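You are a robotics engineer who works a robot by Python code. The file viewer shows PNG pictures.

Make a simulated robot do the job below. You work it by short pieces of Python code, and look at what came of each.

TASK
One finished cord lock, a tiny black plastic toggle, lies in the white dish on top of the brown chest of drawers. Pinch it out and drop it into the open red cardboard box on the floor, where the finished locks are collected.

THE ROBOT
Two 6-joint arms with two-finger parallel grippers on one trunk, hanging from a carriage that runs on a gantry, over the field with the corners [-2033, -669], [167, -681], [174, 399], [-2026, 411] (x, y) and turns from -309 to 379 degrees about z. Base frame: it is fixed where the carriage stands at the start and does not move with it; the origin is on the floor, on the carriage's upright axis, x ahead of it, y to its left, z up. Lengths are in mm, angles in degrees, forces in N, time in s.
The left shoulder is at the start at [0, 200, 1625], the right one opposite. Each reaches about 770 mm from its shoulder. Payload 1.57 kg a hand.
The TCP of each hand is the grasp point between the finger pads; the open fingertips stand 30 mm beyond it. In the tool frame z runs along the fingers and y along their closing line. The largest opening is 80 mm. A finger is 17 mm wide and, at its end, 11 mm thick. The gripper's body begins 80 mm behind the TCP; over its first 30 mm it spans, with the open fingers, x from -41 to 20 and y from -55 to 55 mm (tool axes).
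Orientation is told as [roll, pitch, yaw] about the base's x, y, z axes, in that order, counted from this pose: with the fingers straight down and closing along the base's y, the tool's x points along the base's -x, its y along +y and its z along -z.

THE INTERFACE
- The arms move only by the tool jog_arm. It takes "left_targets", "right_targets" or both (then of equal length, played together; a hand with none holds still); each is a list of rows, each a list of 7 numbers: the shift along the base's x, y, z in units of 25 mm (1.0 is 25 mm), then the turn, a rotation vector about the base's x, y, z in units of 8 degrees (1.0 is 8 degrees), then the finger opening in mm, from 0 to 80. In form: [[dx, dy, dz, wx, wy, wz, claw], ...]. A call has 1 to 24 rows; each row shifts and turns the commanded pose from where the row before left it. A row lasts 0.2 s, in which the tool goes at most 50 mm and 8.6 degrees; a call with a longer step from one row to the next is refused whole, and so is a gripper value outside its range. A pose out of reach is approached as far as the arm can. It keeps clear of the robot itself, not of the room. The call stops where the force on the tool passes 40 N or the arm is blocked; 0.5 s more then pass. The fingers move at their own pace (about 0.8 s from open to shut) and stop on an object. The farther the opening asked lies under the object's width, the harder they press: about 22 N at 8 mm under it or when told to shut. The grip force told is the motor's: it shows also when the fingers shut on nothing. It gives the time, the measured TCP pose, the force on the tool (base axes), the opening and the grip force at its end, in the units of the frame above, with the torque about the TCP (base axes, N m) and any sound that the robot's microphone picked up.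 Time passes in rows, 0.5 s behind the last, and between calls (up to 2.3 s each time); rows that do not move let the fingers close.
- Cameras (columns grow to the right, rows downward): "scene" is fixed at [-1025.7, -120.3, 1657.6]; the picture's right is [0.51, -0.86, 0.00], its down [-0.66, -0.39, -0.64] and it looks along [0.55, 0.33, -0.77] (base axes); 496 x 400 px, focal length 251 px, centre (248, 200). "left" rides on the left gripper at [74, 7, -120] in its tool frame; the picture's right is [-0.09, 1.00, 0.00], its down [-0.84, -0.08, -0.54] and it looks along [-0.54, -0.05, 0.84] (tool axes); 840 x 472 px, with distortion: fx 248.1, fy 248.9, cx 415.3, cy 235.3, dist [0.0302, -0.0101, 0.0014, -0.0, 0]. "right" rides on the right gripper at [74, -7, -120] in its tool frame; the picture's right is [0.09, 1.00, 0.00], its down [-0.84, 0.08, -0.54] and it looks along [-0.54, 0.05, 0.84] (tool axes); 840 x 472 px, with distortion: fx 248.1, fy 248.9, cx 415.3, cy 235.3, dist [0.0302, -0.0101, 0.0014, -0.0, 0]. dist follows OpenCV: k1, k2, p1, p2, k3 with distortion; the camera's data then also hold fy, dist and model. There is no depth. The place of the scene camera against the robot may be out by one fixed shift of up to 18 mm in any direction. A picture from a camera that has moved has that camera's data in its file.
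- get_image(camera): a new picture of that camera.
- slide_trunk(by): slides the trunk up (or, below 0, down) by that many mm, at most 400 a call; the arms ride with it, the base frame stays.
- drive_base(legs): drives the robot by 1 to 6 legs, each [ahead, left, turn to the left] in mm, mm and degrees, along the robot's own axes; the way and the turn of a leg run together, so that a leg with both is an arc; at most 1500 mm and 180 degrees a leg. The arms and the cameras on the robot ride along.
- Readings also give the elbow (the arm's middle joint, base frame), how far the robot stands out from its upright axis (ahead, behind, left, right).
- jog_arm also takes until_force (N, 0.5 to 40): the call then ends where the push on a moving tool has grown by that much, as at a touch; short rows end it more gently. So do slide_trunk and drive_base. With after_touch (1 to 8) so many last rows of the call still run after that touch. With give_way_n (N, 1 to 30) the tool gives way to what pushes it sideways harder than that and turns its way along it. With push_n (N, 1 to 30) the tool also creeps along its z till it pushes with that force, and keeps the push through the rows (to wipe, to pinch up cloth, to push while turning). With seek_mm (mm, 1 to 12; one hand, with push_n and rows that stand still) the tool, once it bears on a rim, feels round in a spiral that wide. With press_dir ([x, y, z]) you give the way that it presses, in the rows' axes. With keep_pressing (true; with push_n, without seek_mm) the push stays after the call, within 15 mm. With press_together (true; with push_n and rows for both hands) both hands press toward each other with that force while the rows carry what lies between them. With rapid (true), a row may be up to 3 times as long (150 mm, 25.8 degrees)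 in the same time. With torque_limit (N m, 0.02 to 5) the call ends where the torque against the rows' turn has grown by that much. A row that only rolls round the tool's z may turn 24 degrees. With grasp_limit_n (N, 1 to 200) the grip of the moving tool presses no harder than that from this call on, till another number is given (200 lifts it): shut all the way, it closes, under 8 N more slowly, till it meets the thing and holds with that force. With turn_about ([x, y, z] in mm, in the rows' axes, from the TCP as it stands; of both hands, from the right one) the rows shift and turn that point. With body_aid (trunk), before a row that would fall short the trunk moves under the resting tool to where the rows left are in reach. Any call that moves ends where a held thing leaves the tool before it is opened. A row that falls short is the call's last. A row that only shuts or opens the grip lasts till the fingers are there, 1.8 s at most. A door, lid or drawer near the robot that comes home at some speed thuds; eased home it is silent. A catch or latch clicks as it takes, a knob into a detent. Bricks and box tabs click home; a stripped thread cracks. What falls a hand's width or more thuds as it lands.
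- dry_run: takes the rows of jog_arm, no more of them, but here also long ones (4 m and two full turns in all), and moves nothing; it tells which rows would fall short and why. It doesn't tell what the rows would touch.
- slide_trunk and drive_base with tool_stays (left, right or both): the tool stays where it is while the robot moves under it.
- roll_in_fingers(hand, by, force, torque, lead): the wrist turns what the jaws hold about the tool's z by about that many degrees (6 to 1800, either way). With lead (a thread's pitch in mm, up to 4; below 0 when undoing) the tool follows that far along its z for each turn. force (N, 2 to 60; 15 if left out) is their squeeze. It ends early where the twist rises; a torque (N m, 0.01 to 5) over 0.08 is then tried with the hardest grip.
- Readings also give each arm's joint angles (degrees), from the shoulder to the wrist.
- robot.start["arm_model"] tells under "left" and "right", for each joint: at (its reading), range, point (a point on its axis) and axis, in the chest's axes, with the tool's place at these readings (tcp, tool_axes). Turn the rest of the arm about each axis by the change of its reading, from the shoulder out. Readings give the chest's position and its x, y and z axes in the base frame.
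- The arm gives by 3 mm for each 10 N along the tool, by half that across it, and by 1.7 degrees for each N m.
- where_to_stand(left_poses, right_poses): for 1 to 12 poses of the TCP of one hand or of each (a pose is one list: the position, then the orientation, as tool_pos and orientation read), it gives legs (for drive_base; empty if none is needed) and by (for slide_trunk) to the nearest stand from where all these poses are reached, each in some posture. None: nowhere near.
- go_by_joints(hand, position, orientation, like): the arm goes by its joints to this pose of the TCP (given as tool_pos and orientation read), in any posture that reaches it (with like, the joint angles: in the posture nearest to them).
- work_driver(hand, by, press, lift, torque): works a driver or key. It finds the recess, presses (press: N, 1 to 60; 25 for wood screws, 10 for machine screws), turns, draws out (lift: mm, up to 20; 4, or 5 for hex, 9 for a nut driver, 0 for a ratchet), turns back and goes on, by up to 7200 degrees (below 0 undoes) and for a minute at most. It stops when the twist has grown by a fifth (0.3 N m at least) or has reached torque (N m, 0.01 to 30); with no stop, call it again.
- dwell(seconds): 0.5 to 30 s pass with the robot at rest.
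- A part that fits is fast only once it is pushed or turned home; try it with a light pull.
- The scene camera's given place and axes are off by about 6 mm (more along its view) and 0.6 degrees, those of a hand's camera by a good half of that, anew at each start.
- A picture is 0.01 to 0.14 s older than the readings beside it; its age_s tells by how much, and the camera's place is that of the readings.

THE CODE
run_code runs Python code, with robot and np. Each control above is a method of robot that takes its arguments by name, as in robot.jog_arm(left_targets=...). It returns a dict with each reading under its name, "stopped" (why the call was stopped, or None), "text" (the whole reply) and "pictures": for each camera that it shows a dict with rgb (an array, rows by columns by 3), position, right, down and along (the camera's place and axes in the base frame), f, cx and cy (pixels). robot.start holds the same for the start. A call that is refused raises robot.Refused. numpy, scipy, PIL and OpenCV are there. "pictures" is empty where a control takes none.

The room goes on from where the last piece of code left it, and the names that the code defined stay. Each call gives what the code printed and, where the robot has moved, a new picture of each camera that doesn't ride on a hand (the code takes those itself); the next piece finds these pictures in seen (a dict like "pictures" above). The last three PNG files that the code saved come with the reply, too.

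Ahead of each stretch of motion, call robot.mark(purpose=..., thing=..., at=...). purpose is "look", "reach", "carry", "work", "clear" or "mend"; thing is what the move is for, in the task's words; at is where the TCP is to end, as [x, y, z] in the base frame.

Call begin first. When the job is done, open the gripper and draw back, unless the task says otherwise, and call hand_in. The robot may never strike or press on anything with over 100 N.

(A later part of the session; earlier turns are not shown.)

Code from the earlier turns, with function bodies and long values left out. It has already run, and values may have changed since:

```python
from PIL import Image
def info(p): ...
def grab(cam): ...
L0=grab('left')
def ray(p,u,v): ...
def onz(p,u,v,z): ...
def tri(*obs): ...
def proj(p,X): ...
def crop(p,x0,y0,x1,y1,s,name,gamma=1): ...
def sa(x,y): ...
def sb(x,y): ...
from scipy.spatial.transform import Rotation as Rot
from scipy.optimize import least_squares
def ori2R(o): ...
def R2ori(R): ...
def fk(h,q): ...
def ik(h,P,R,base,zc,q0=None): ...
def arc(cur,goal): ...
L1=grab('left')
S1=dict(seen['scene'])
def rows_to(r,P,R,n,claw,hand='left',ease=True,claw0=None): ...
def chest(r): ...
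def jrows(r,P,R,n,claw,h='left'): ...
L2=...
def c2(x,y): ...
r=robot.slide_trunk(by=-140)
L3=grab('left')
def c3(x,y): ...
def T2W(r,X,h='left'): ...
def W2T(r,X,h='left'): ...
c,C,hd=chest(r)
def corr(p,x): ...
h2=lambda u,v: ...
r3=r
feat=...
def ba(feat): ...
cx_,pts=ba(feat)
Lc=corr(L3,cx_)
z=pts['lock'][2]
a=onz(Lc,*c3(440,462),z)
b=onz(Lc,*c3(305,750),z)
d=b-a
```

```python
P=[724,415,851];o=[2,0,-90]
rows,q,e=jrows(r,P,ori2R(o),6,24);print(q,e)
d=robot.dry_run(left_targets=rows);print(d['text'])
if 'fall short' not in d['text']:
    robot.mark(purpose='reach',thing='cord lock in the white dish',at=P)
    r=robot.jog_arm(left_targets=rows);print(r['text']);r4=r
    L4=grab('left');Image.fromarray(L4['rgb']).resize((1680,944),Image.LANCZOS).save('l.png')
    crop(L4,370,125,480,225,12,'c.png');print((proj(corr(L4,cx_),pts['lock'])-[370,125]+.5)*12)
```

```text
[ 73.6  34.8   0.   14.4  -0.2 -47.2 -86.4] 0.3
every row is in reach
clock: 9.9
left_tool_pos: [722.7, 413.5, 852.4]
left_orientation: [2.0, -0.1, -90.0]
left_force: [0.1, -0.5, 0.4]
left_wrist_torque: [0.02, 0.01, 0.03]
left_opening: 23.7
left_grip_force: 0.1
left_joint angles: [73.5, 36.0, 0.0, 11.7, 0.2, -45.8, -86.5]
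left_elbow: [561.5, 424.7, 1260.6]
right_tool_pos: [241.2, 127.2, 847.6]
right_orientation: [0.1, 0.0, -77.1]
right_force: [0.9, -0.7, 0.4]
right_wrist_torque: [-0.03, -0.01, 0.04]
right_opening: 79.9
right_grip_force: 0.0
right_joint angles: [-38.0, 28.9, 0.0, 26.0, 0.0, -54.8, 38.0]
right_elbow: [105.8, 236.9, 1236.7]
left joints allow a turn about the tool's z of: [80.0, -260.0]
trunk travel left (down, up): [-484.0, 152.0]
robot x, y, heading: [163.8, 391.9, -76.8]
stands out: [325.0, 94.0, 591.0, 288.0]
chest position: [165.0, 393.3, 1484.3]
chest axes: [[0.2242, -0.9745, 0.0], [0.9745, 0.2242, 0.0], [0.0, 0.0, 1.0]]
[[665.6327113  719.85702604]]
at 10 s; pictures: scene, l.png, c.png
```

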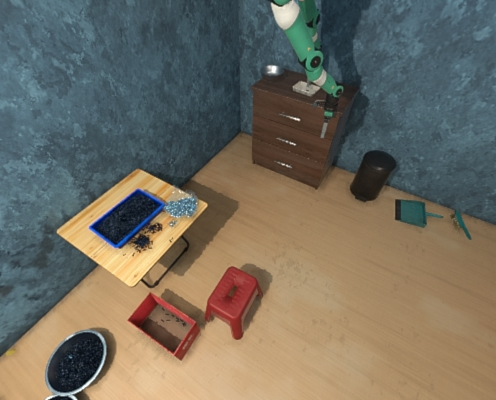

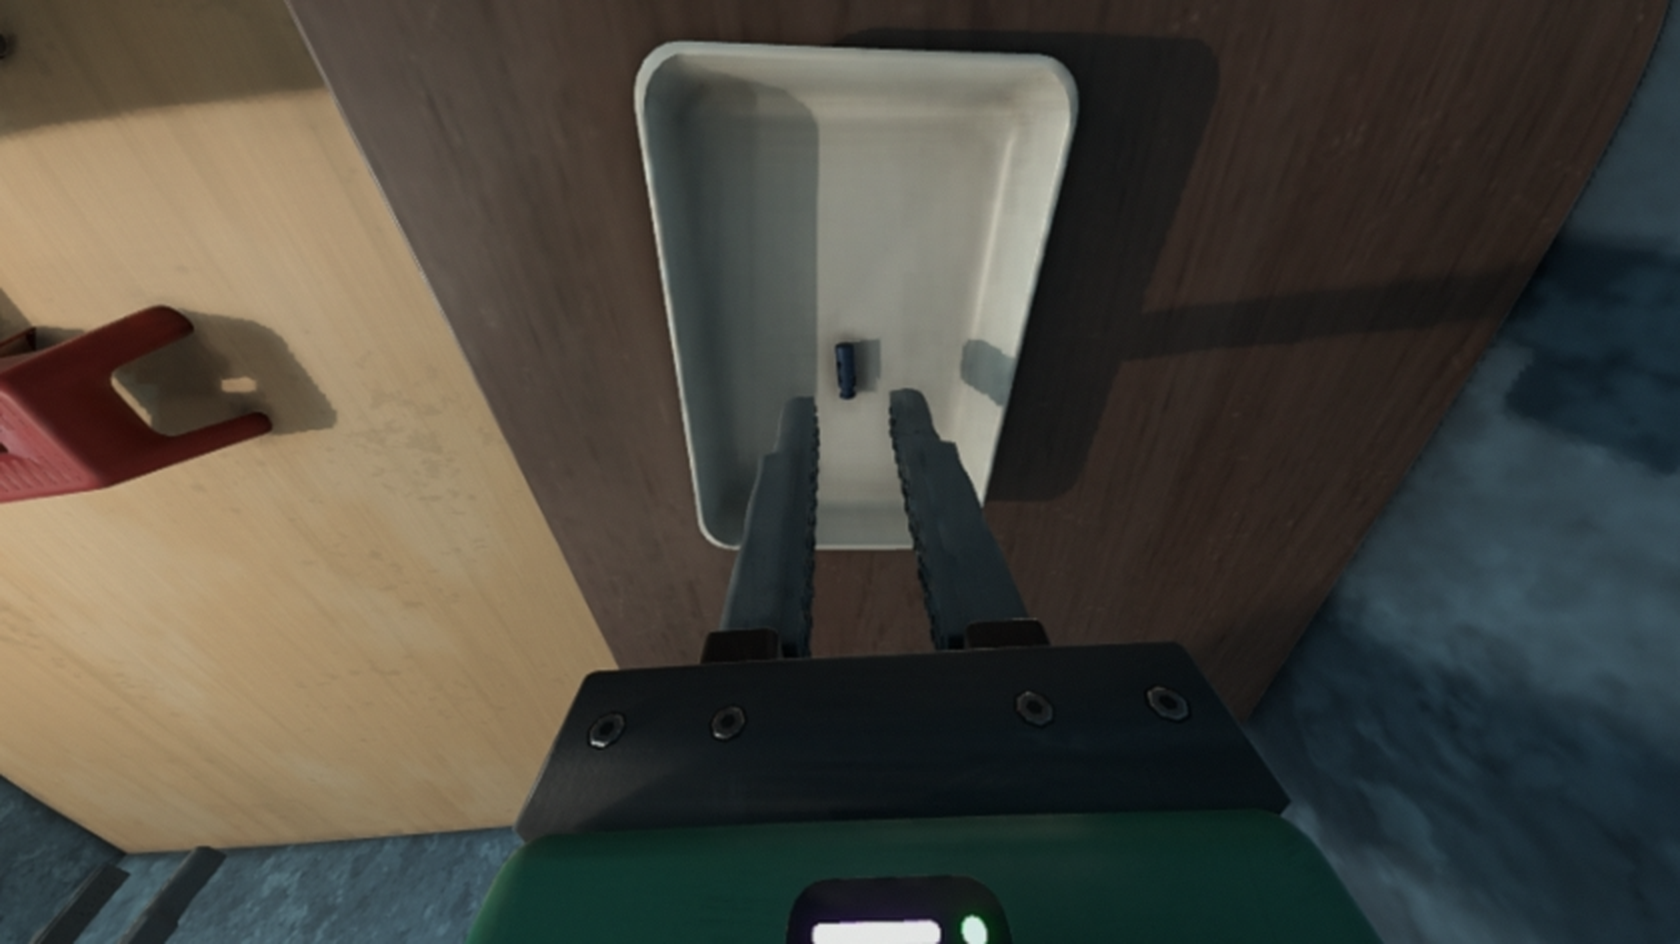

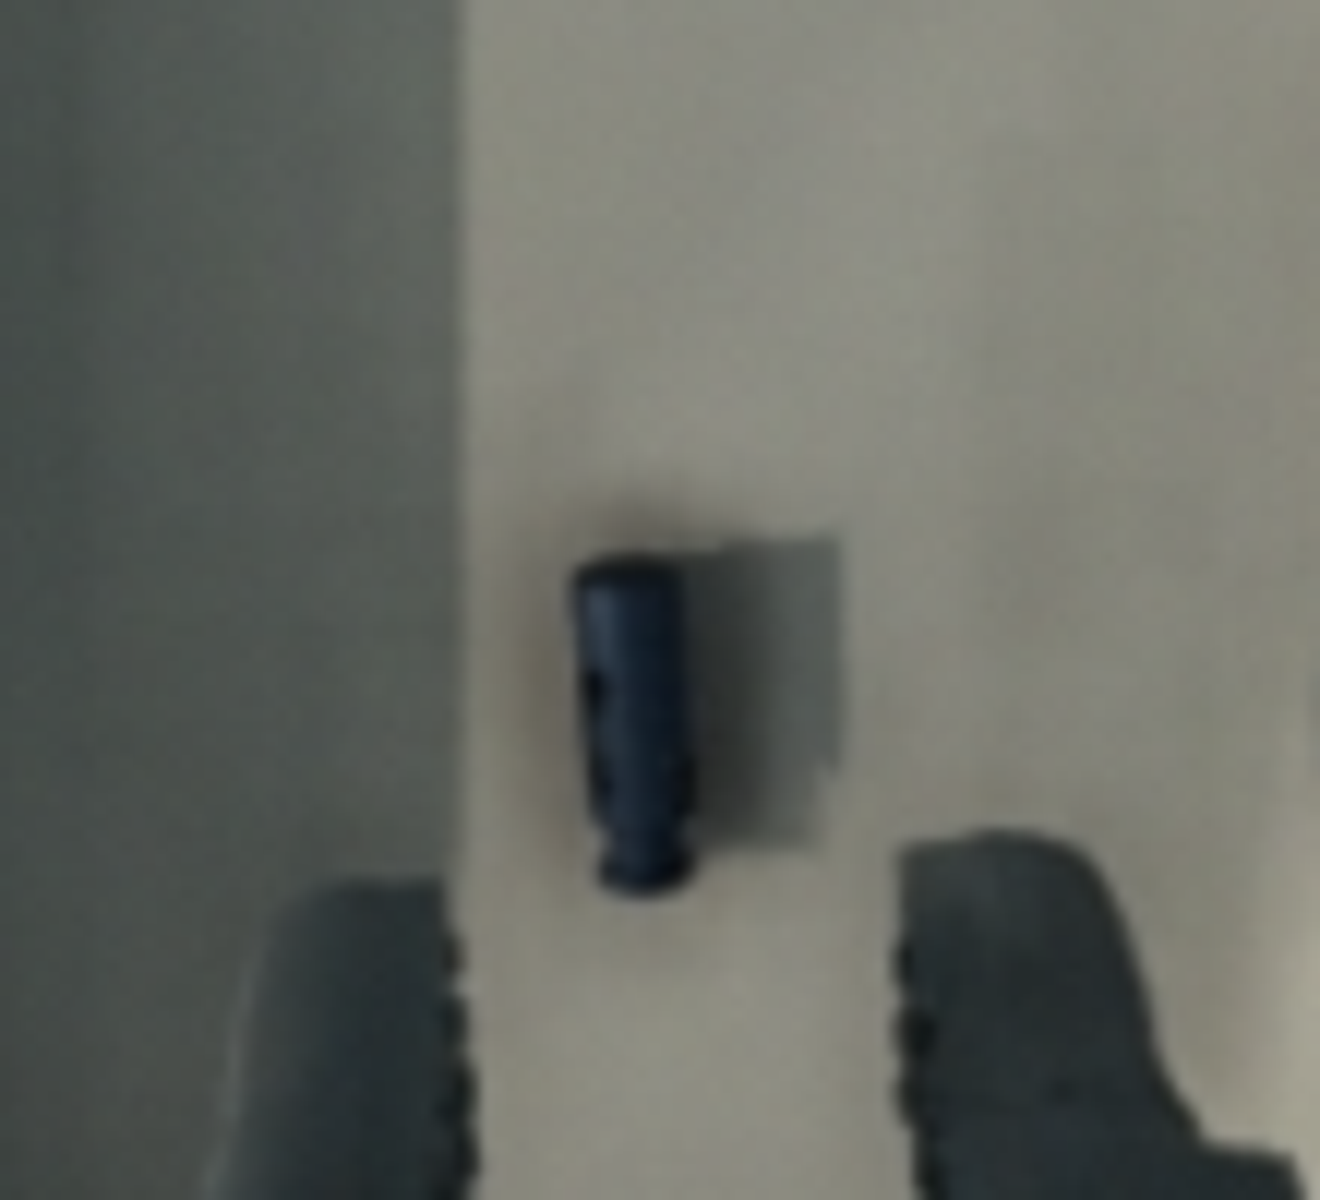

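```python
feat['lock'].append((L4,c3(637,725)))
cx_,pts=ba(feat);print(pts)
robot.mark(purpose='reach',thing='cord lock in the white dish',at=[723,414,809])
r=robot.slide_trunk(by=-43.5,until_force=2.5);print(r['text']);r5=r
L5=grab('left');Image.fromarray(L5['rgb']).resize((1680,944),Image.LANCZOS).save('l.png')
crop(L5,370,155,480,255,12,'c.png',.7);print((proj(corr(L5,cx_),pts['lock'])-[370,155]+.5)*12)
```

```text
[-5.54 -1.38  0.36  0.14 -0.3  -0.42  8.69] cost 9.224803916255247
[-1.6 -0.4  0.1  0.4 -0.8 -1.1  0.8 -0.2 -0.5 -0.5  0.4  0.5 -0.3  0.2
 -0.2  0.1  1.  -0.3 -0.6  0.2  0.1  0.4  0.3 -0.6 -0.3 -0.2 -0.6 -0.6
  1.   0.5 -0.2  1.8 -0.4 -0.3  0.2 -1.7  0.4 -1.   0.3]
{'lock': array([723.1, 416.9, 786.2]), 'k1': array([624.4, 159.9, 775.5]), 'k2': array([811.2, 248.1, 773.7]), 'cor': array([572.2, 110. , 775.7])}
clock: 13.0
left_tool_pos: [723.2, 413.2, 815.9]
left_orientation: [1.9, -0.2, -89.9]
left_force: [0.0, -0.4, 1.0]
left_wrist_torque: [0.03, 0.0, -0.02]
left_opening: 23.4
left_grip_force: 0.0
left_joint angles: [73.5, 36.1, 0.0, 11.7, 0.2, -46.0, -86.5]
left_elbow: [563.7, 422.7, 1221.6]
right_tool_pos: [241.9, 128.1, 811.2]
right_orientation: [0.1, 0.0, -77.1]
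right_force: [-1.5, 0.7, 0.1]
right_wrist_torque: [-0.02, 0.0, -0.01]
right_opening: 79.9
right_grip_force: 0.1
right_joint angles: [-38.0, 28.6, 0.0, 26.5, 0.0, -55.2, 38.0]
right_elbow: [106.5, 237.2, 1196.6]
trunk travel left (down, up): [-447.0, 189.0]
robot x, y, heading: [163.8, 391.9, -76.8]
stands out: [325.0, 94.0, 591.0, 288.0]
chest position: [165.2, 392.6, 1447.3]
chest axes: [[0.2242, -0.9745, 0.0], [0.9745, 0.2242, 0.0], [0.0, 0.0, 1.0]]
stopped: the force on the tool changed by as much as was asked; the commanded pose is now the measured one
[[673.03770355 608.72751296]]
at 13 s; pictures: scene, l.png, c.png
```

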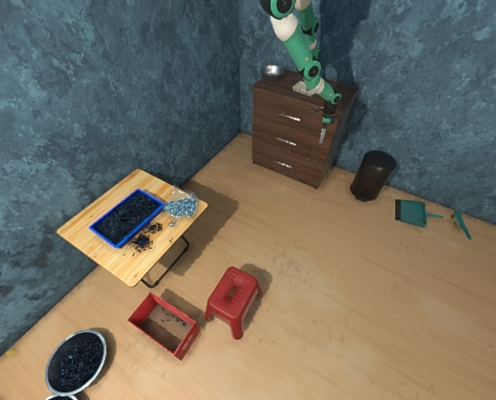

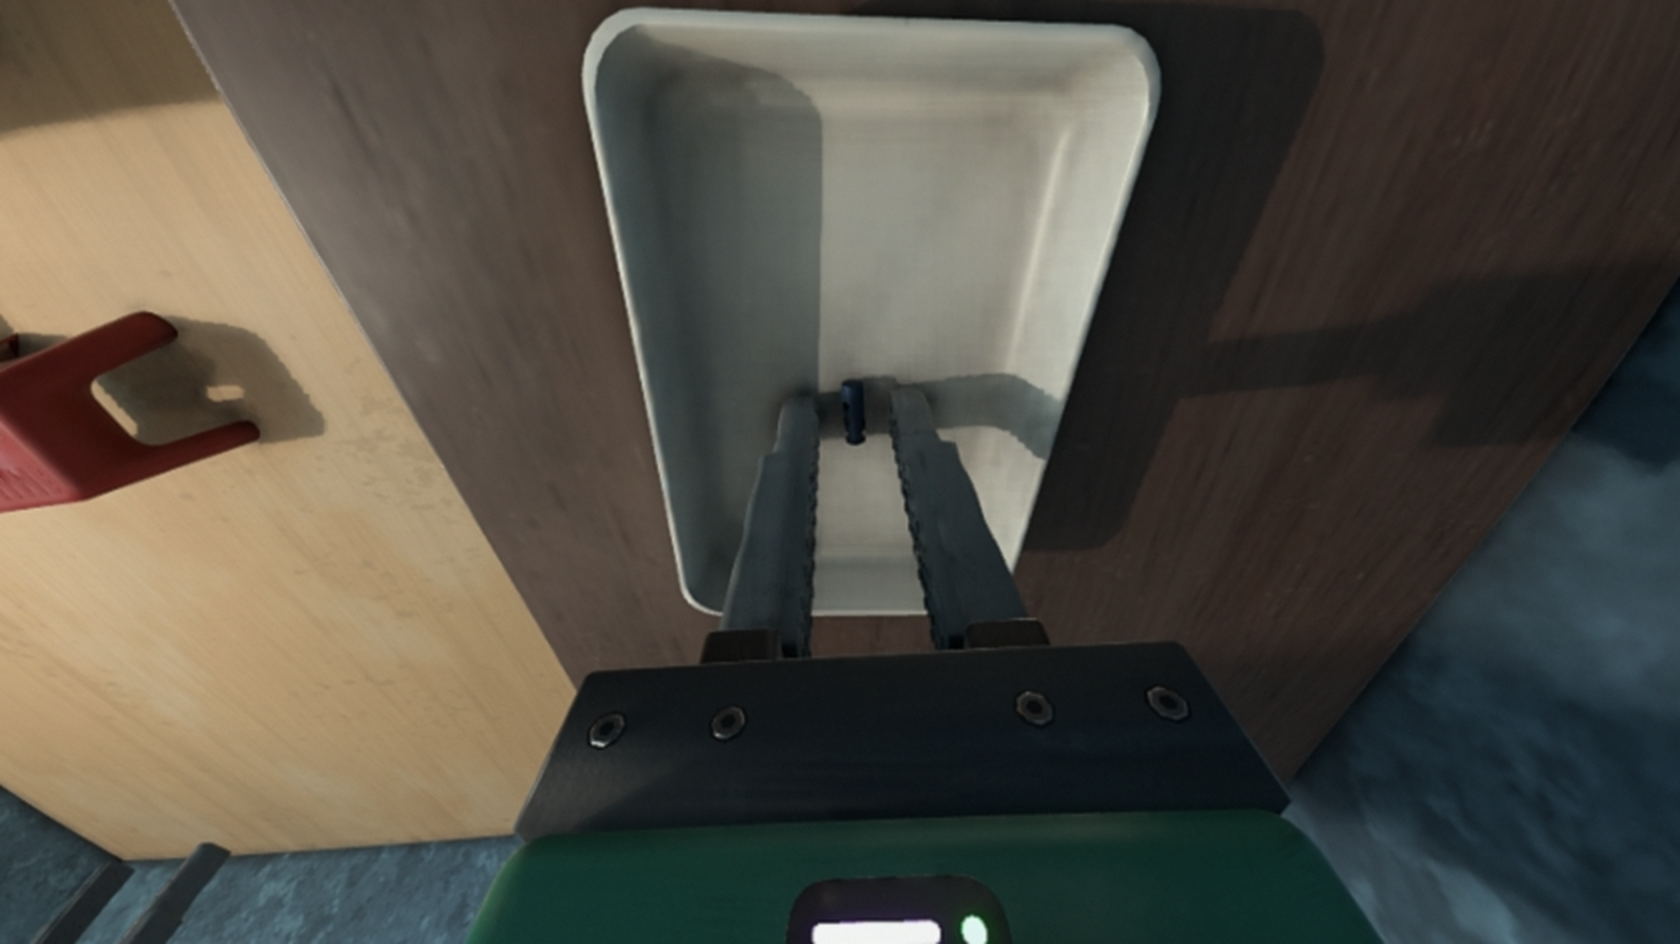

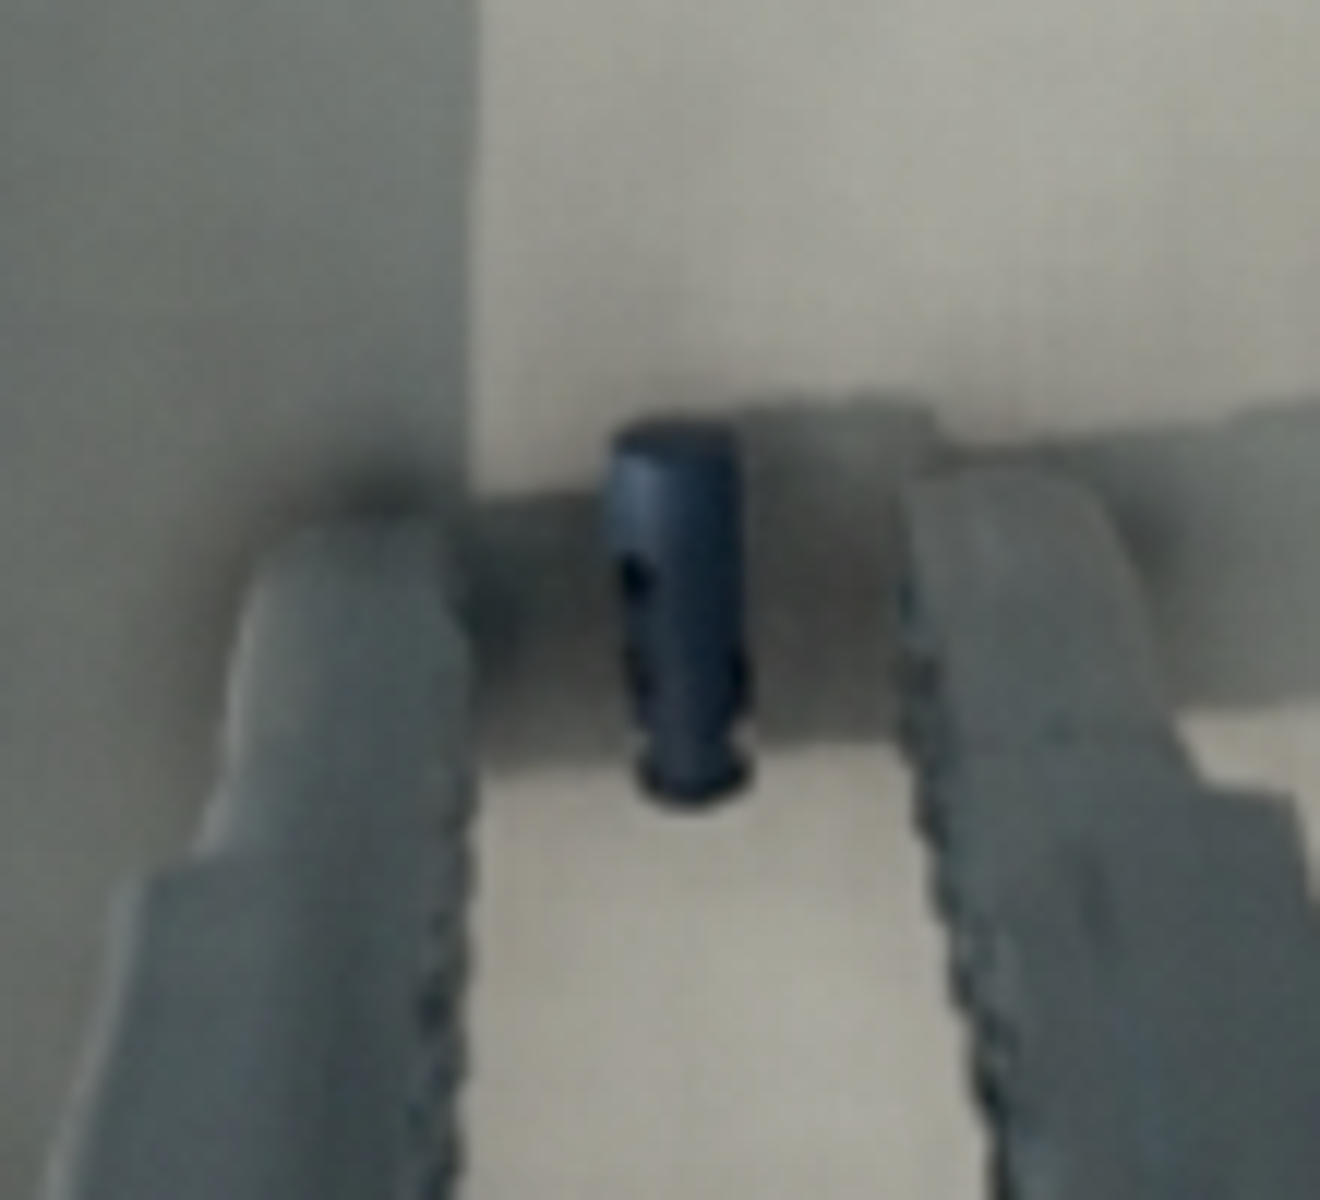

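```python
g=robot.get_image(camera='left');print(g['text'])
L5m=dict(L5);L5m['rgb']=np.mean([grab('left')['rgb'].astype(float) for i in range(12)],0)
a=L5m['rgb'][180:235,380:475];a=np.clip((a-25)/(120-25),0,1)*255
Image.fromarray(a.astype(np.uint8)).resize((95*16,55*16),Image.BICUBIC).save('c.png')
R5=grab('right');Image.fromarray(R5['rgb']).resize((1680,944),Image.LANCZOS).save('r.png')
def c5(x,y): return (370+x/12-.5,155+y/12-.5)
feat['lock'].append((L5,c5(685,615)))
cx_,pts=ba(feat);print(pts,W2T(r,pts['lock']))
```

```text
taken
[-5.62 -1.44  0.67  0.09 -0.27 -0.4   8.52] cost 9.791780005304885
[-1.6 -0.4  0.2  0.2 -0.7 -1.   0.7 -0.3 -0.4 -0.4  0.7  1.1 -0.1 -0.6
 -0.4  0.2 -0.2 -0.   1.  -0.3 -0.6  0.3  0.1  0.3  0.2 -0.6 -0.4 -0.2
 -0.6 -0.8  0.9  0.6 -0.2  1.8 -0.4 -0.2  0.2 -1.8  0.4 -0.9  0.2]
{'lock': array([723.4, 416.4, 786. ]), 'k1': array([624.6, 159.4, 775.3]), 'k2': array([811.5, 247.6, 773.5]), 'cor': array([572.4, 109.5, 775.5])} [ 3.30399704 -0.78549177 29.87903289]
at 13 s; pictures: c.png, r.png
```

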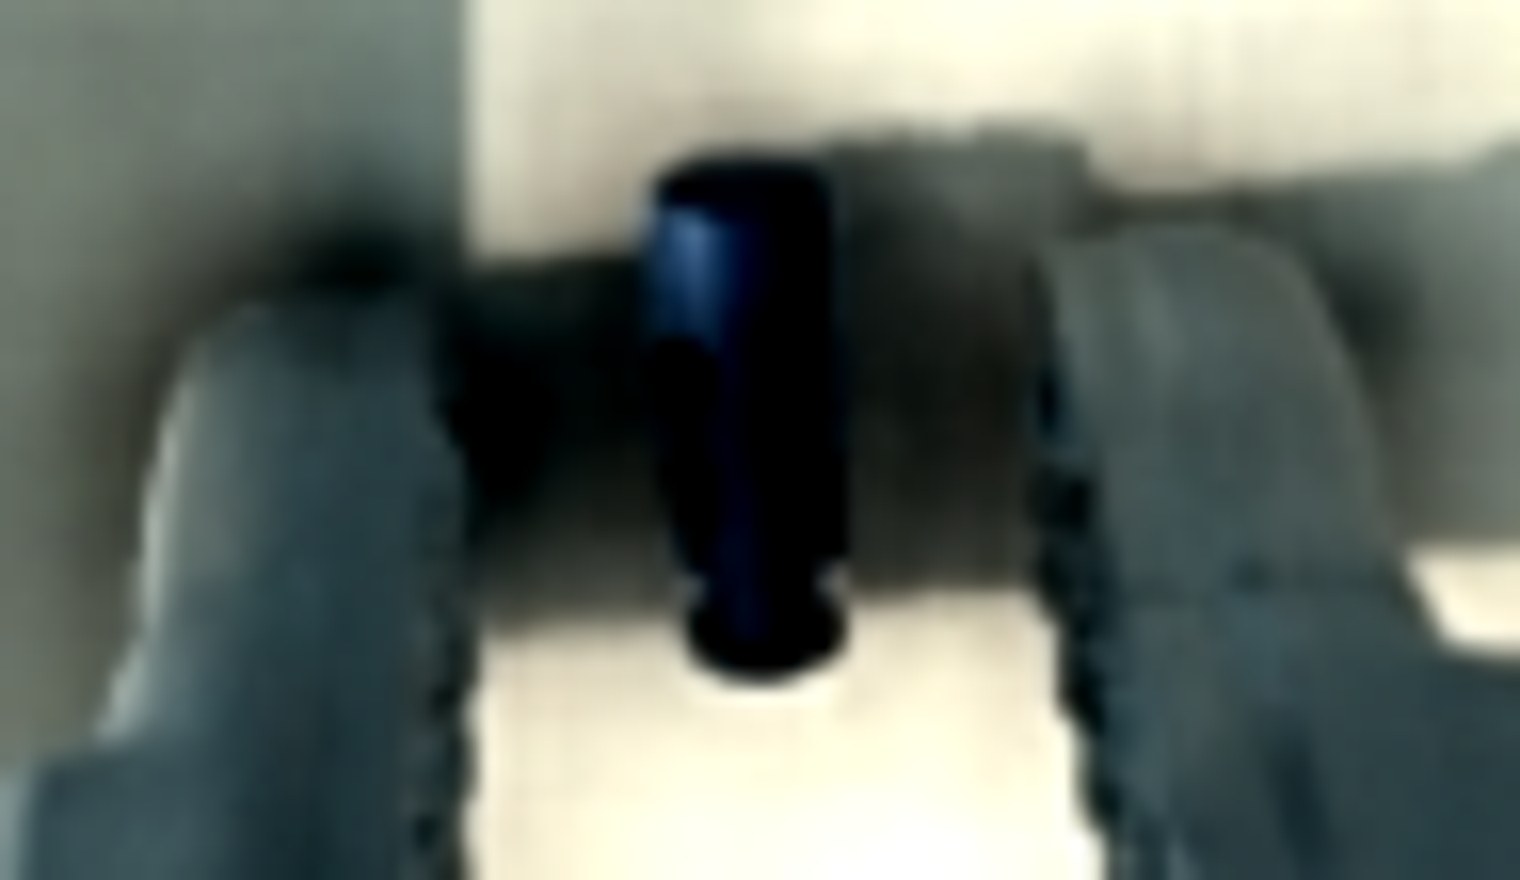

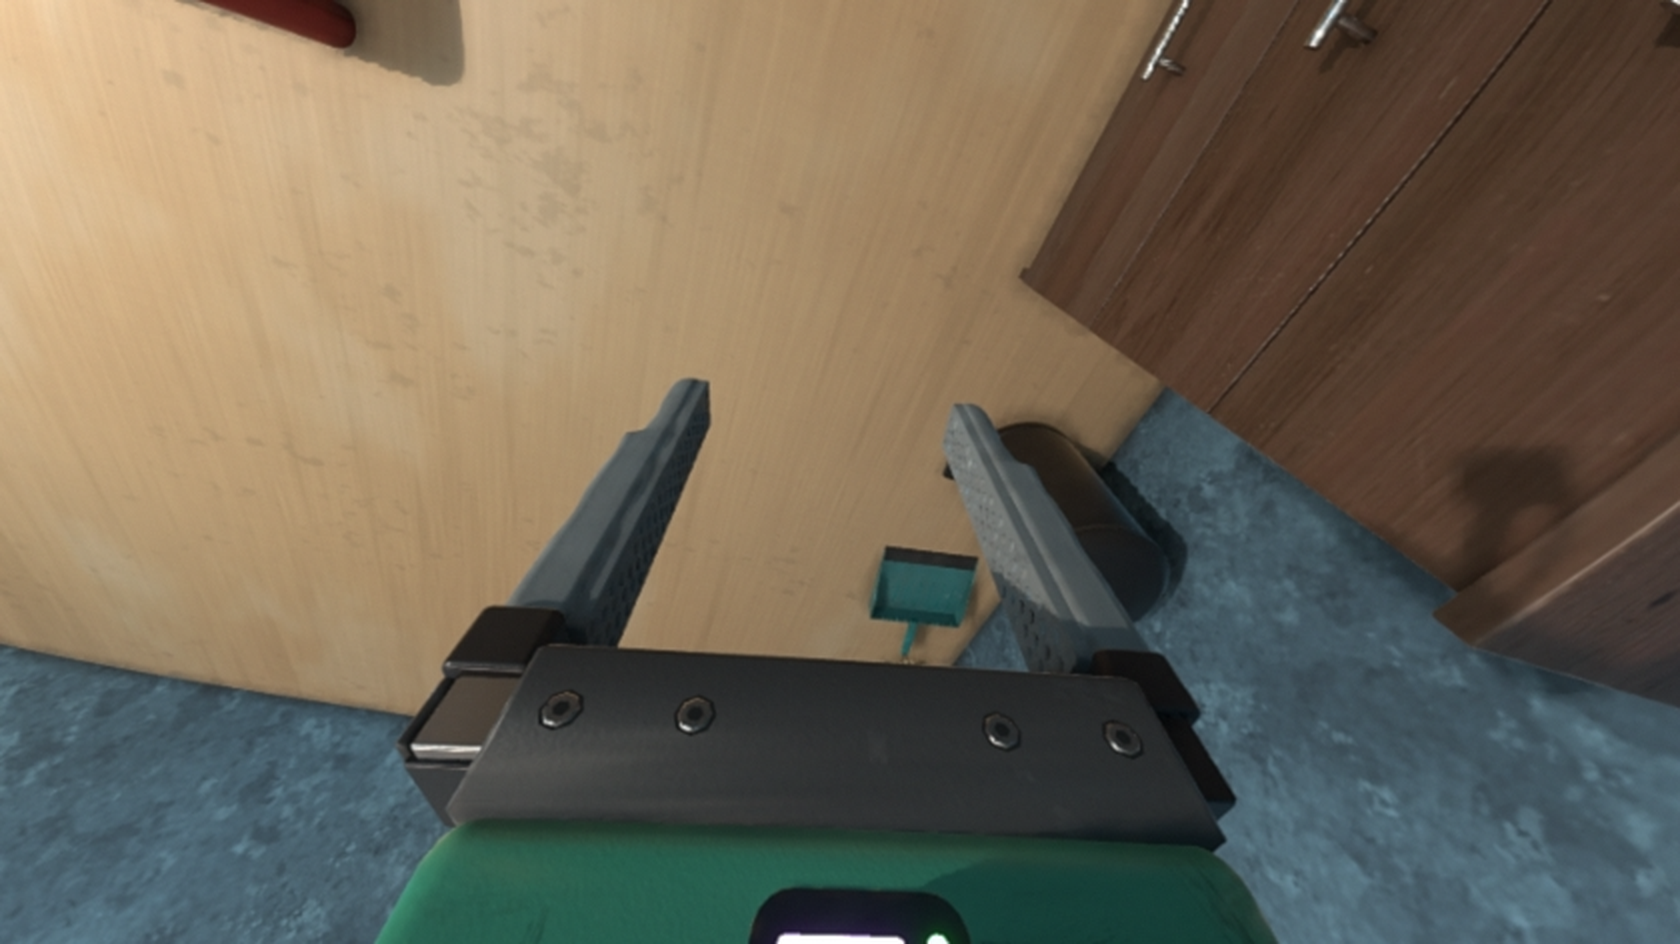

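```python
robot.mark(purpose='reach',thing='cord lock in the white dish',at=[723,413,813])
r=robot.slide_trunk(by=-2.5);print(r['text'])
L6=grab('left');L6['rgb']=np.mean([grab('left')['rgb'].astype(float) for i in range(6)],0)
def zoom(p,name='c.png'):
    a=p['rgb'][180:235,380:475].astype(float);a=np.clip((a-15)/(130-15),0,1)*255
    Image.fromarray(a.astype(np.uint8)).resize((95*16,55*16),Image.BICUBIC).save(name)
zoom(L6)
```

```text
clock: 13.8
left_tool_pos: [724.4, 413.9, 814.0]
left_orientation: [1.5, -0.3, -90.0]
left_force: [-1.3, 0.0, 8.8]
left_wrist_torque: [0.01, 0.21, 0.03]
left_opening: 24.0
left_grip_force: 0.4
left_joint angles: [73.5, 37.3, 0.0, 9.5, 0.2, -45.3, -86.4]
left_elbow: [569.3, 425.4, 1222.3]
right_tool_pos: [242.2, 128.9, 808.0]
right_orientation: [0.1, 0.0, -77.1]
right_force: [0.0, -0.3, -0.1]
right_wrist_torque: [-0.02, 0.03, 0.01]
right_opening: 79.9
right_grip_force: 0.1
right_joint angles: [-38.0, 28.8, 0.0, 26.2, 0.0, -54.9, 38.0]
right_elbow: [104.0, 240.0, 1195.7]
trunk travel left (down, up): [-444.0, 192.0]
robot x, y, heading: [163.8, 391.9, -76.8]
stands out: [326.0, 94.0, 592.0, 288.0]
chest position: [165.8, 391.9, 1444.5]
chest axes: [[0.2242, -0.9745, 0.0001], [0.9745, 0.2242, 0.0003], [-0.0003, 0.0, 1.0]]
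at 14 s; pictures: scene, c.png
```

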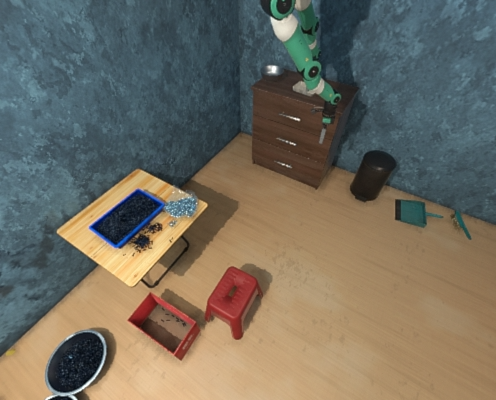

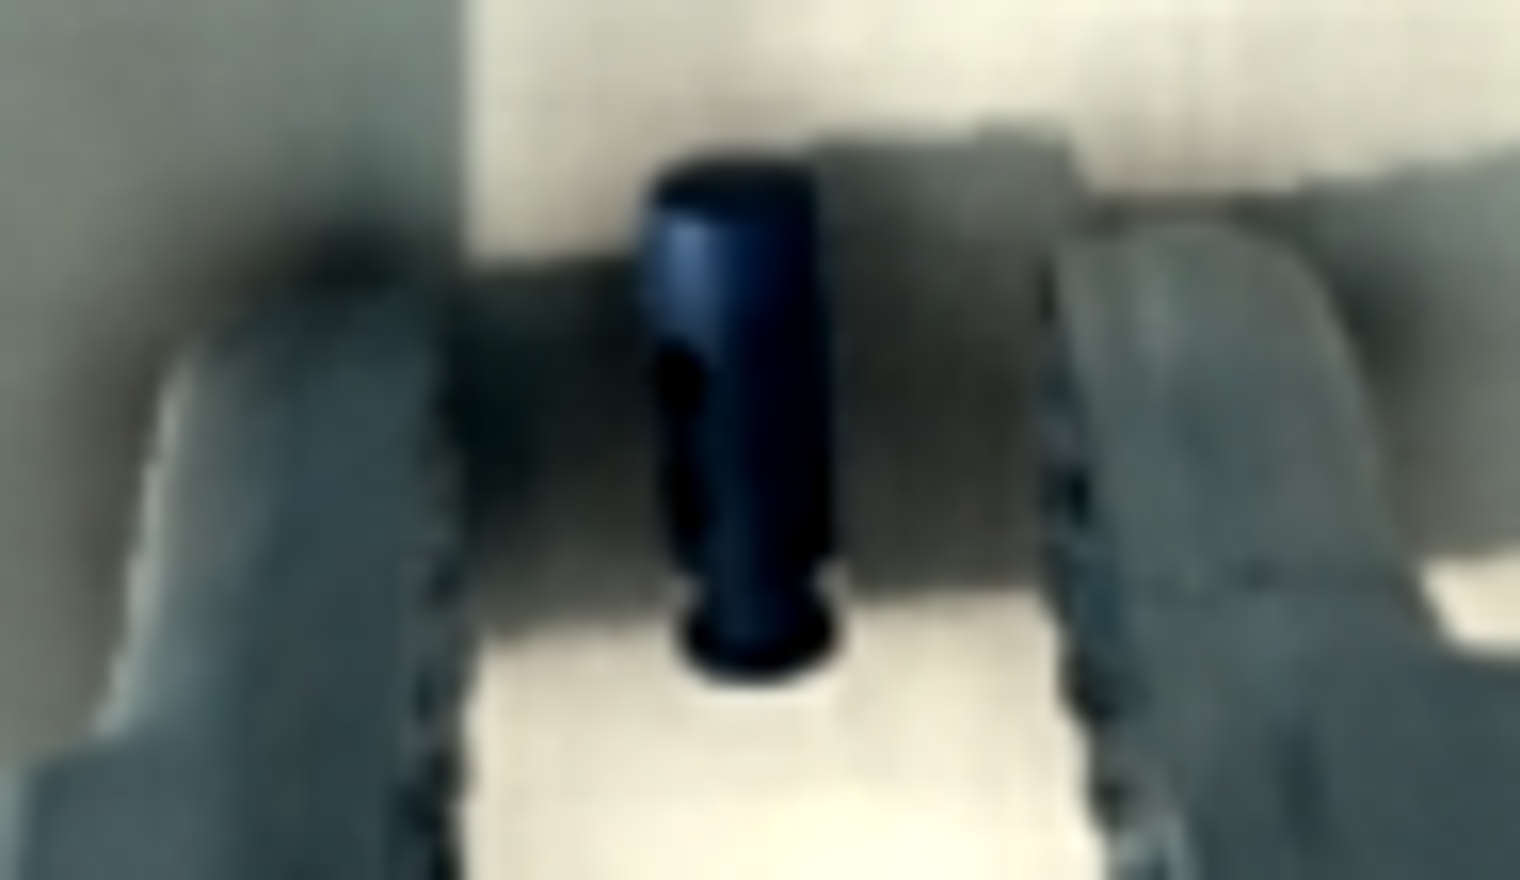

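```python
robot.mark(purpose='reach',thing='cord lock in the white dish',at=[723,413,816])
r=robot.slide_trunk(by=2.6);print(r['left_tool_pos'],r['left_force'])
r=robot.jog_arm(left_targets=[[0,0,0,0,0,0,0]]*2,grasp_limit_n=12);print(r['text'])
L7=grab('left');zoom(L7)
```

```text
[723.2, 414.0, 814.5] [-0.6, -0.2, 0.4]
clock: 16.0
left_tool_pos: [723.2, 414.0, 814.6]
left_orientation: [1.8, -0.3, -89.9]
left_force: [-0.8, 0.9, 1.1]
left_mean force: [0.15, 0.02, 0.06]
left_wrist_torque: [0.03, 0.02, 0.01]
left_opening: 6.6
left_grip_force: 18.4
left_joint angles: [73.5, 36.5, 0.0, 10.8, 0.2, -45.5, -86.5]
left_elbow: [564.5, 425.2, 1223.8]
right_tool_pos: [241.7, 127.9, 811.0]
right_orientation: [0.1, 0.0, -77.1]
right_force: [0.7, 0.7, 0.0]
right_mean force: [0.03, -0.06, 0.28]
right_wrist_torque: [0.01, 0.0, -0.01]
right_opening: 79.9
right_grip_force: 0.2
right_joint angles: [-38.0, 28.4, 0.0, 27.0, 0.0, -55.4, 38.0]
right_elbow: [105.2, 235.6, 1197.9]
left joints allow a turn about the tool's z of: [80.0, -260.0]
trunk travel left (down, up): [-447.0, 189.0]
robot x, y, heading: [163.8, 391.9, -76.8]
stands out: [325.0, 94.0, 591.0, 288.0]
chest position: [165.1, 391.8, 1446.3]
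chest axes: [[0.2242, -0.9745, 0.0], [0.9745, 0.2242, 0.0], [0.0, 0.0, 1.0]]
at 16 s; pictures: scene, c.png
```

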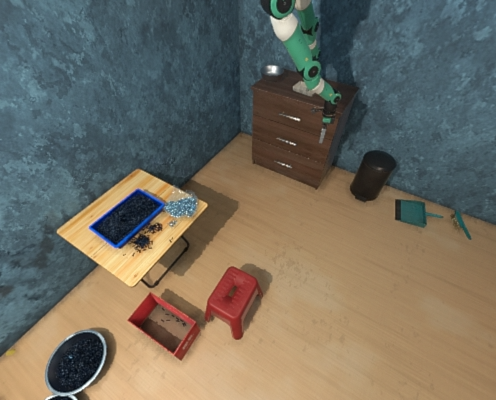

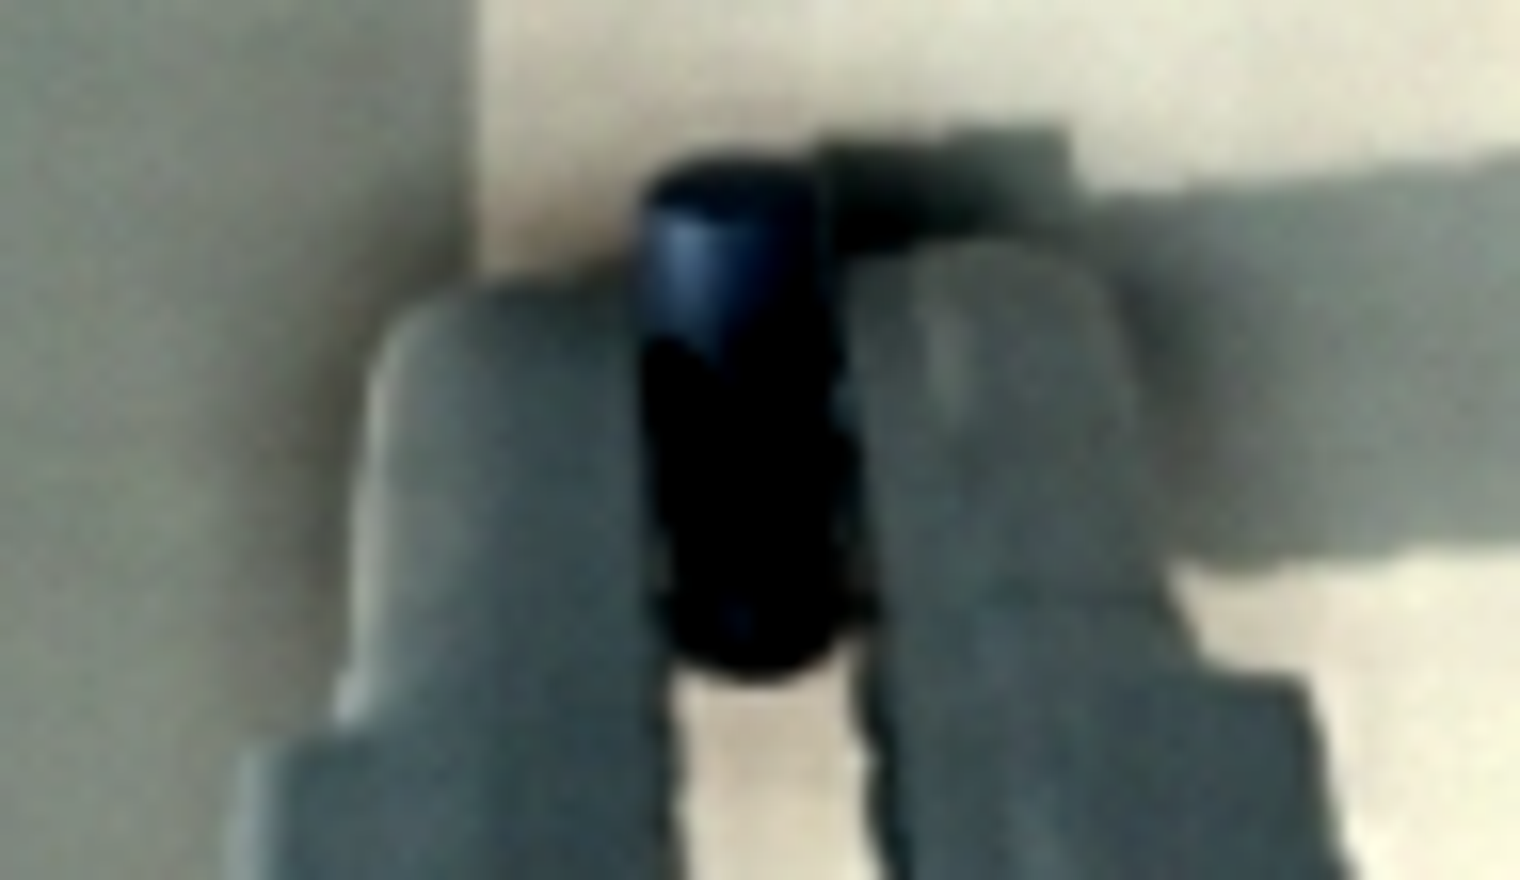

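```python
robot.mark(purpose='carry',thing='cord lock',at=[723,414,895])
r=robot.slide_trunk(by=80);print(r['text'])
L8=grab('left');Image.fromarray(L8['rgb']).resize((1680,944),Image.LANCZOS).save('l.png');zoom(L8)
for P in ([-950,455,250],[-950,455,255]): print(ik('left',P,ori2R([0,0,-30]),(-1255,392,-77),1001.6))
```

```text
clock: 17.6
left_tool_pos: [723.7, 413.6, 894.6]
left_orientation: [1.9, -0.3, -89.9]
left_force: [0.4, -1.5, 0.4]
left_wrist_torque: [0.02, -0.01, 0.05]
left_opening: 6.5
left_grip_force: 19.4
left_joint angles: [73.5, 36.0, 0.0, 12.1, 0.2, -46.2, -86.4]
left_elbow: [563.7, 423.5, 1300.5]
right_tool_pos: [239.6, 128.2, 891.5]
right_orientation: [0.1, 0.0, -77.1]
right_force: [-0.1, -0.2, 0.2]
right_wrist_torque: [-0.01, -0.02, -0.03]
right_opening: 79.9
right_grip_force: 0.0
right_joint angles: [-37.9, 28.5, 0.0, 26.8, 0.0, -55.4, 37.9]
right_elbow: [103.1, 237.9, 1276.0]
trunk travel left (down, up): [-527.0, 109.0]
robot x, y, heading: [163.8, 391.9, -76.8]
stands out: [326.0, 94.0, 591.0, 288.0]
chest position: [164.1, 393.5, 1526.3]
chest axes: [[0.2242, -0.9745, -0.0001], [0.9745, 0.2242, -0.0001], [0.0001, 0.0, 1.0]]
(array([ 86.3,  -0.3,   0. ,  28. ,   0. , -27.7, -39.3]), 0.0)
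(array([ 86.3,  -3.2,   0. ,  35.1,   0. , -31.8, -39.3]), 0.0)
at 18 s; pictures: scene, l.png, c.png
```

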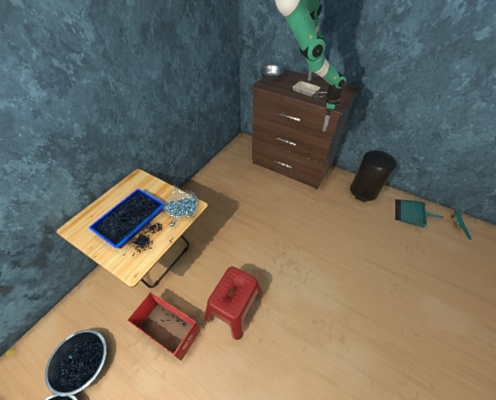

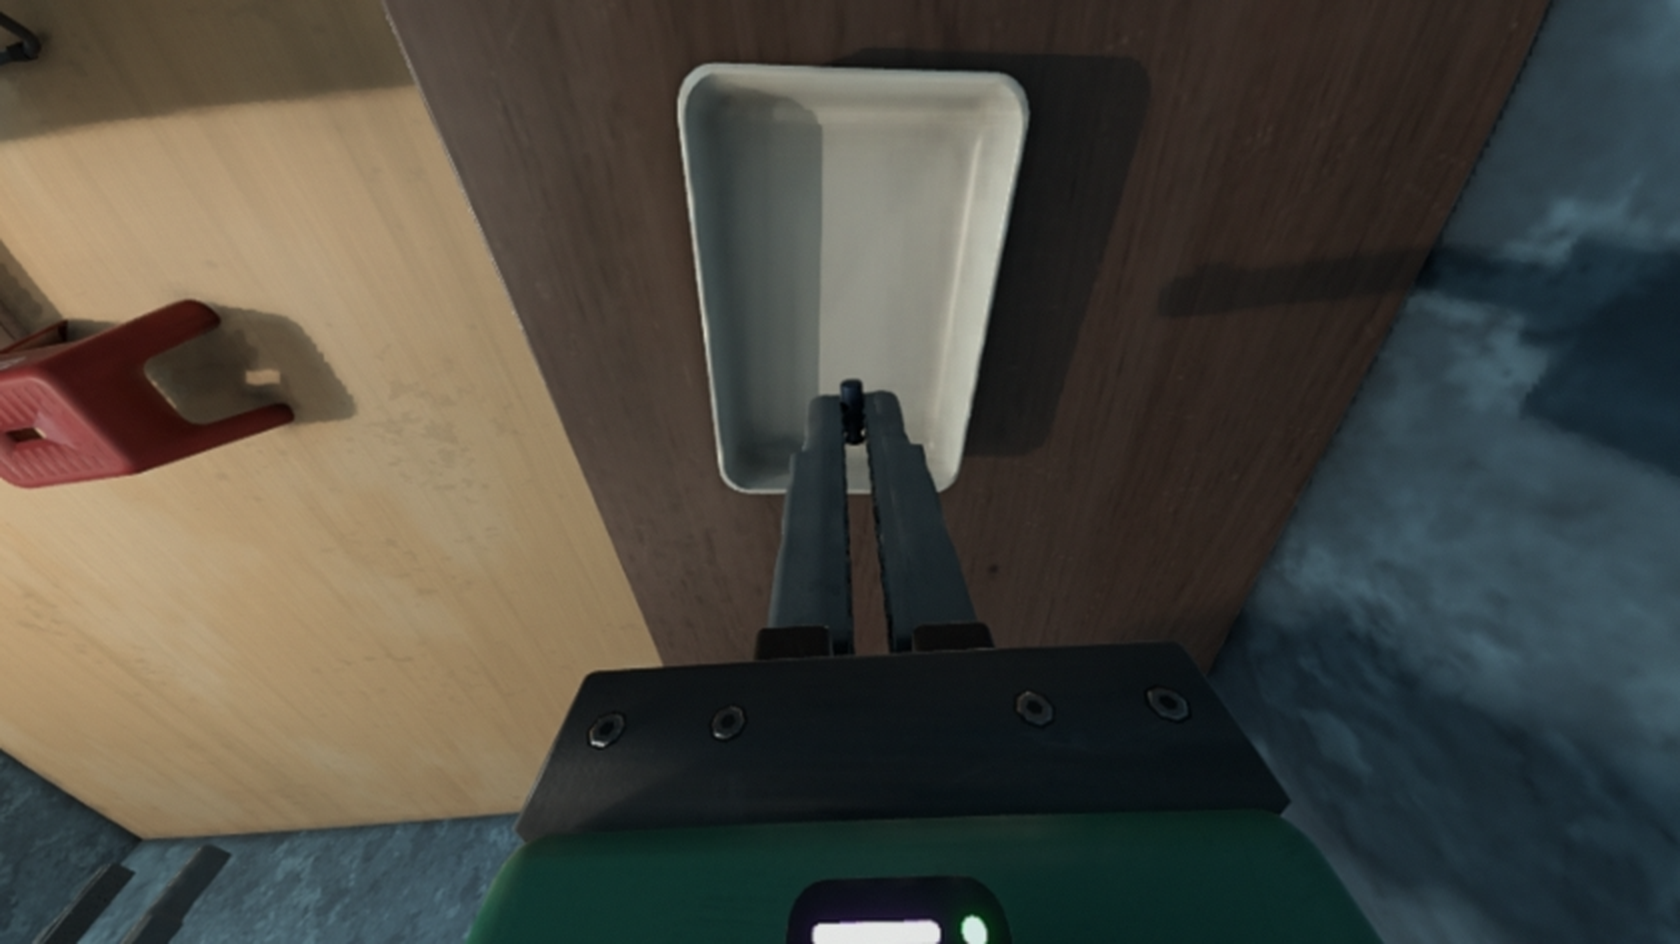

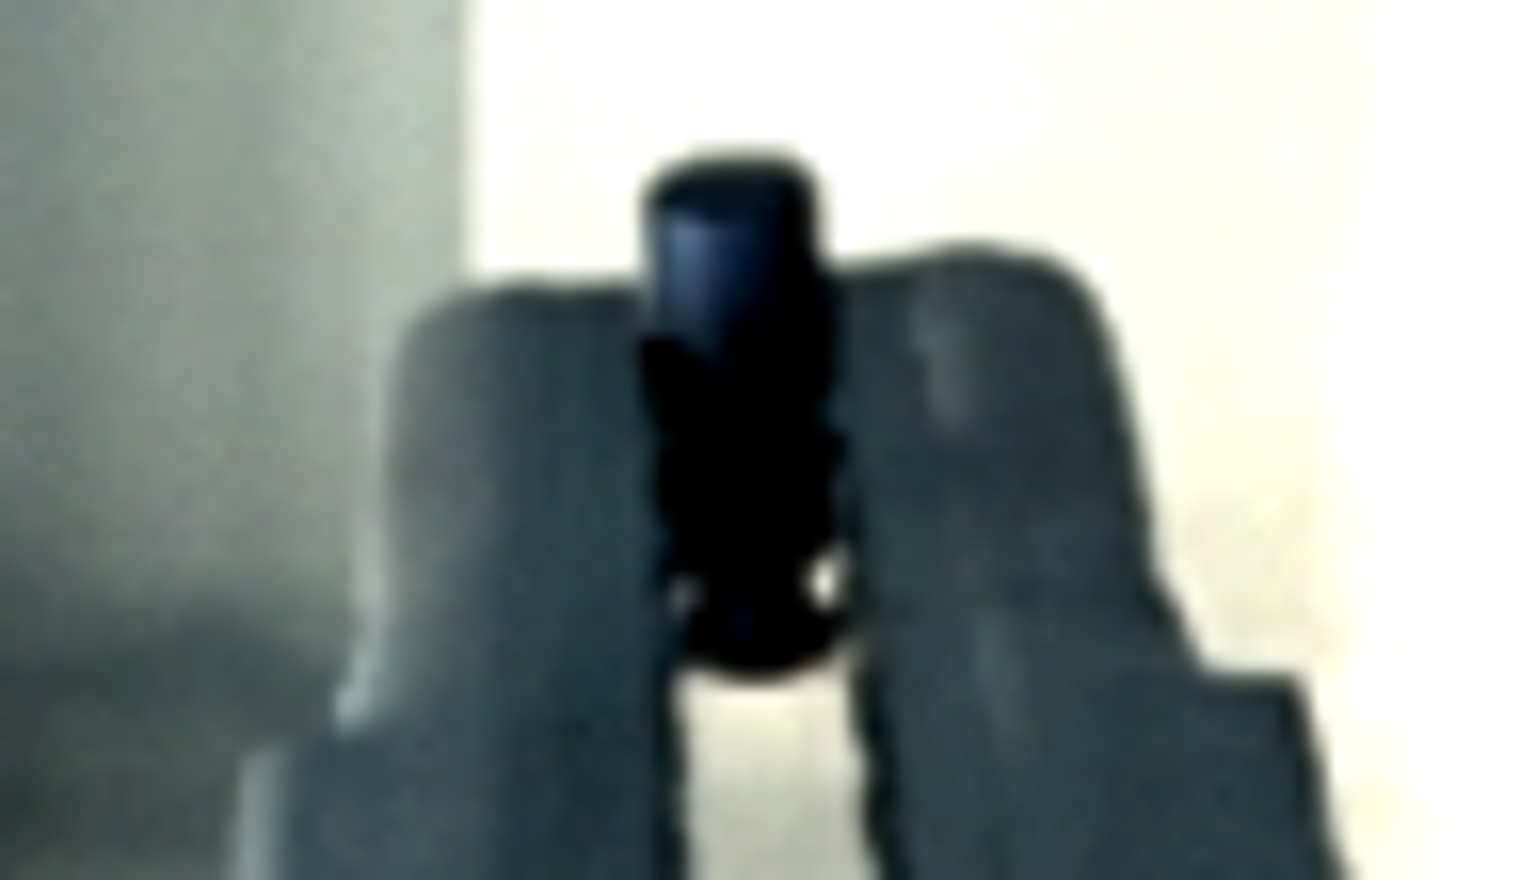

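```python
leg=arc([164.5,392,-77],[-1255,390,-77]);print(leg)
robot.mark(purpose='carry',thing='cord lock',at=[-696,412,895])
r=robot.drive_base(legs=[leg]);print(r['text'])
L9=grab('left');Image.fromarray(L9['rgb']).resize((1680,944),Image.LANCZOS).save('l.png')
R9=grab('right');Image.fromarray(R9['rgb']).resize((1680,944),Image.LANCZOS).save('r.png')
```

```text
[-317.3692815115458, -1383.5682090713292, 0.0]
clock: 24.6
left_tool_pos: [-667.5, 413.6, 895.6]
left_orientation: [1.8, -0.2, -91.0]
left_force: [0.1, -0.4, -0.8]
left_wrist_torque: [0.02, -0.01, 0.0]
left_opening: 6.5
left_grip_force: 19.3
left_joint angles: [73.5, 35.9, 0.0, 12.1, 0.2, -46.1, -86.5]
left_elbow: [-825.0, 426.6, 1301.7]
right_tool_pos: [-1155.2, 138.4, 891.7]
right_orientation: [-0.1, 0.0, -78.1]
right_force: [-0.4, -0.7, -0.5]
right_wrist_torque: [0.01, 0.03, 0.01]
right_opening: 79.9
right_grip_force: 0.1
right_joint angles: [-38.0, 28.7, 0.0, 26.5, 0.0, -55.1, 37.9]
right_elbow: [-1288.4, 250.6, 1280.6]
trunk travel left (down, up): [-527.0, 109.0]
robot x, y, heading: [-1227.5, 407.8, -77.7]
stands out: [325.0, 94.0, 591.0, 288.0]
chest position: [-1225.8, 402.4, 1528.4]
chest axes: [[0.2057, -0.9786, 0.0], [0.9786, 0.2057, 0.0002], [-0.0002, 0.0, 1.0]]
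at 25 s; pictures: scene, l.png, r.png
```

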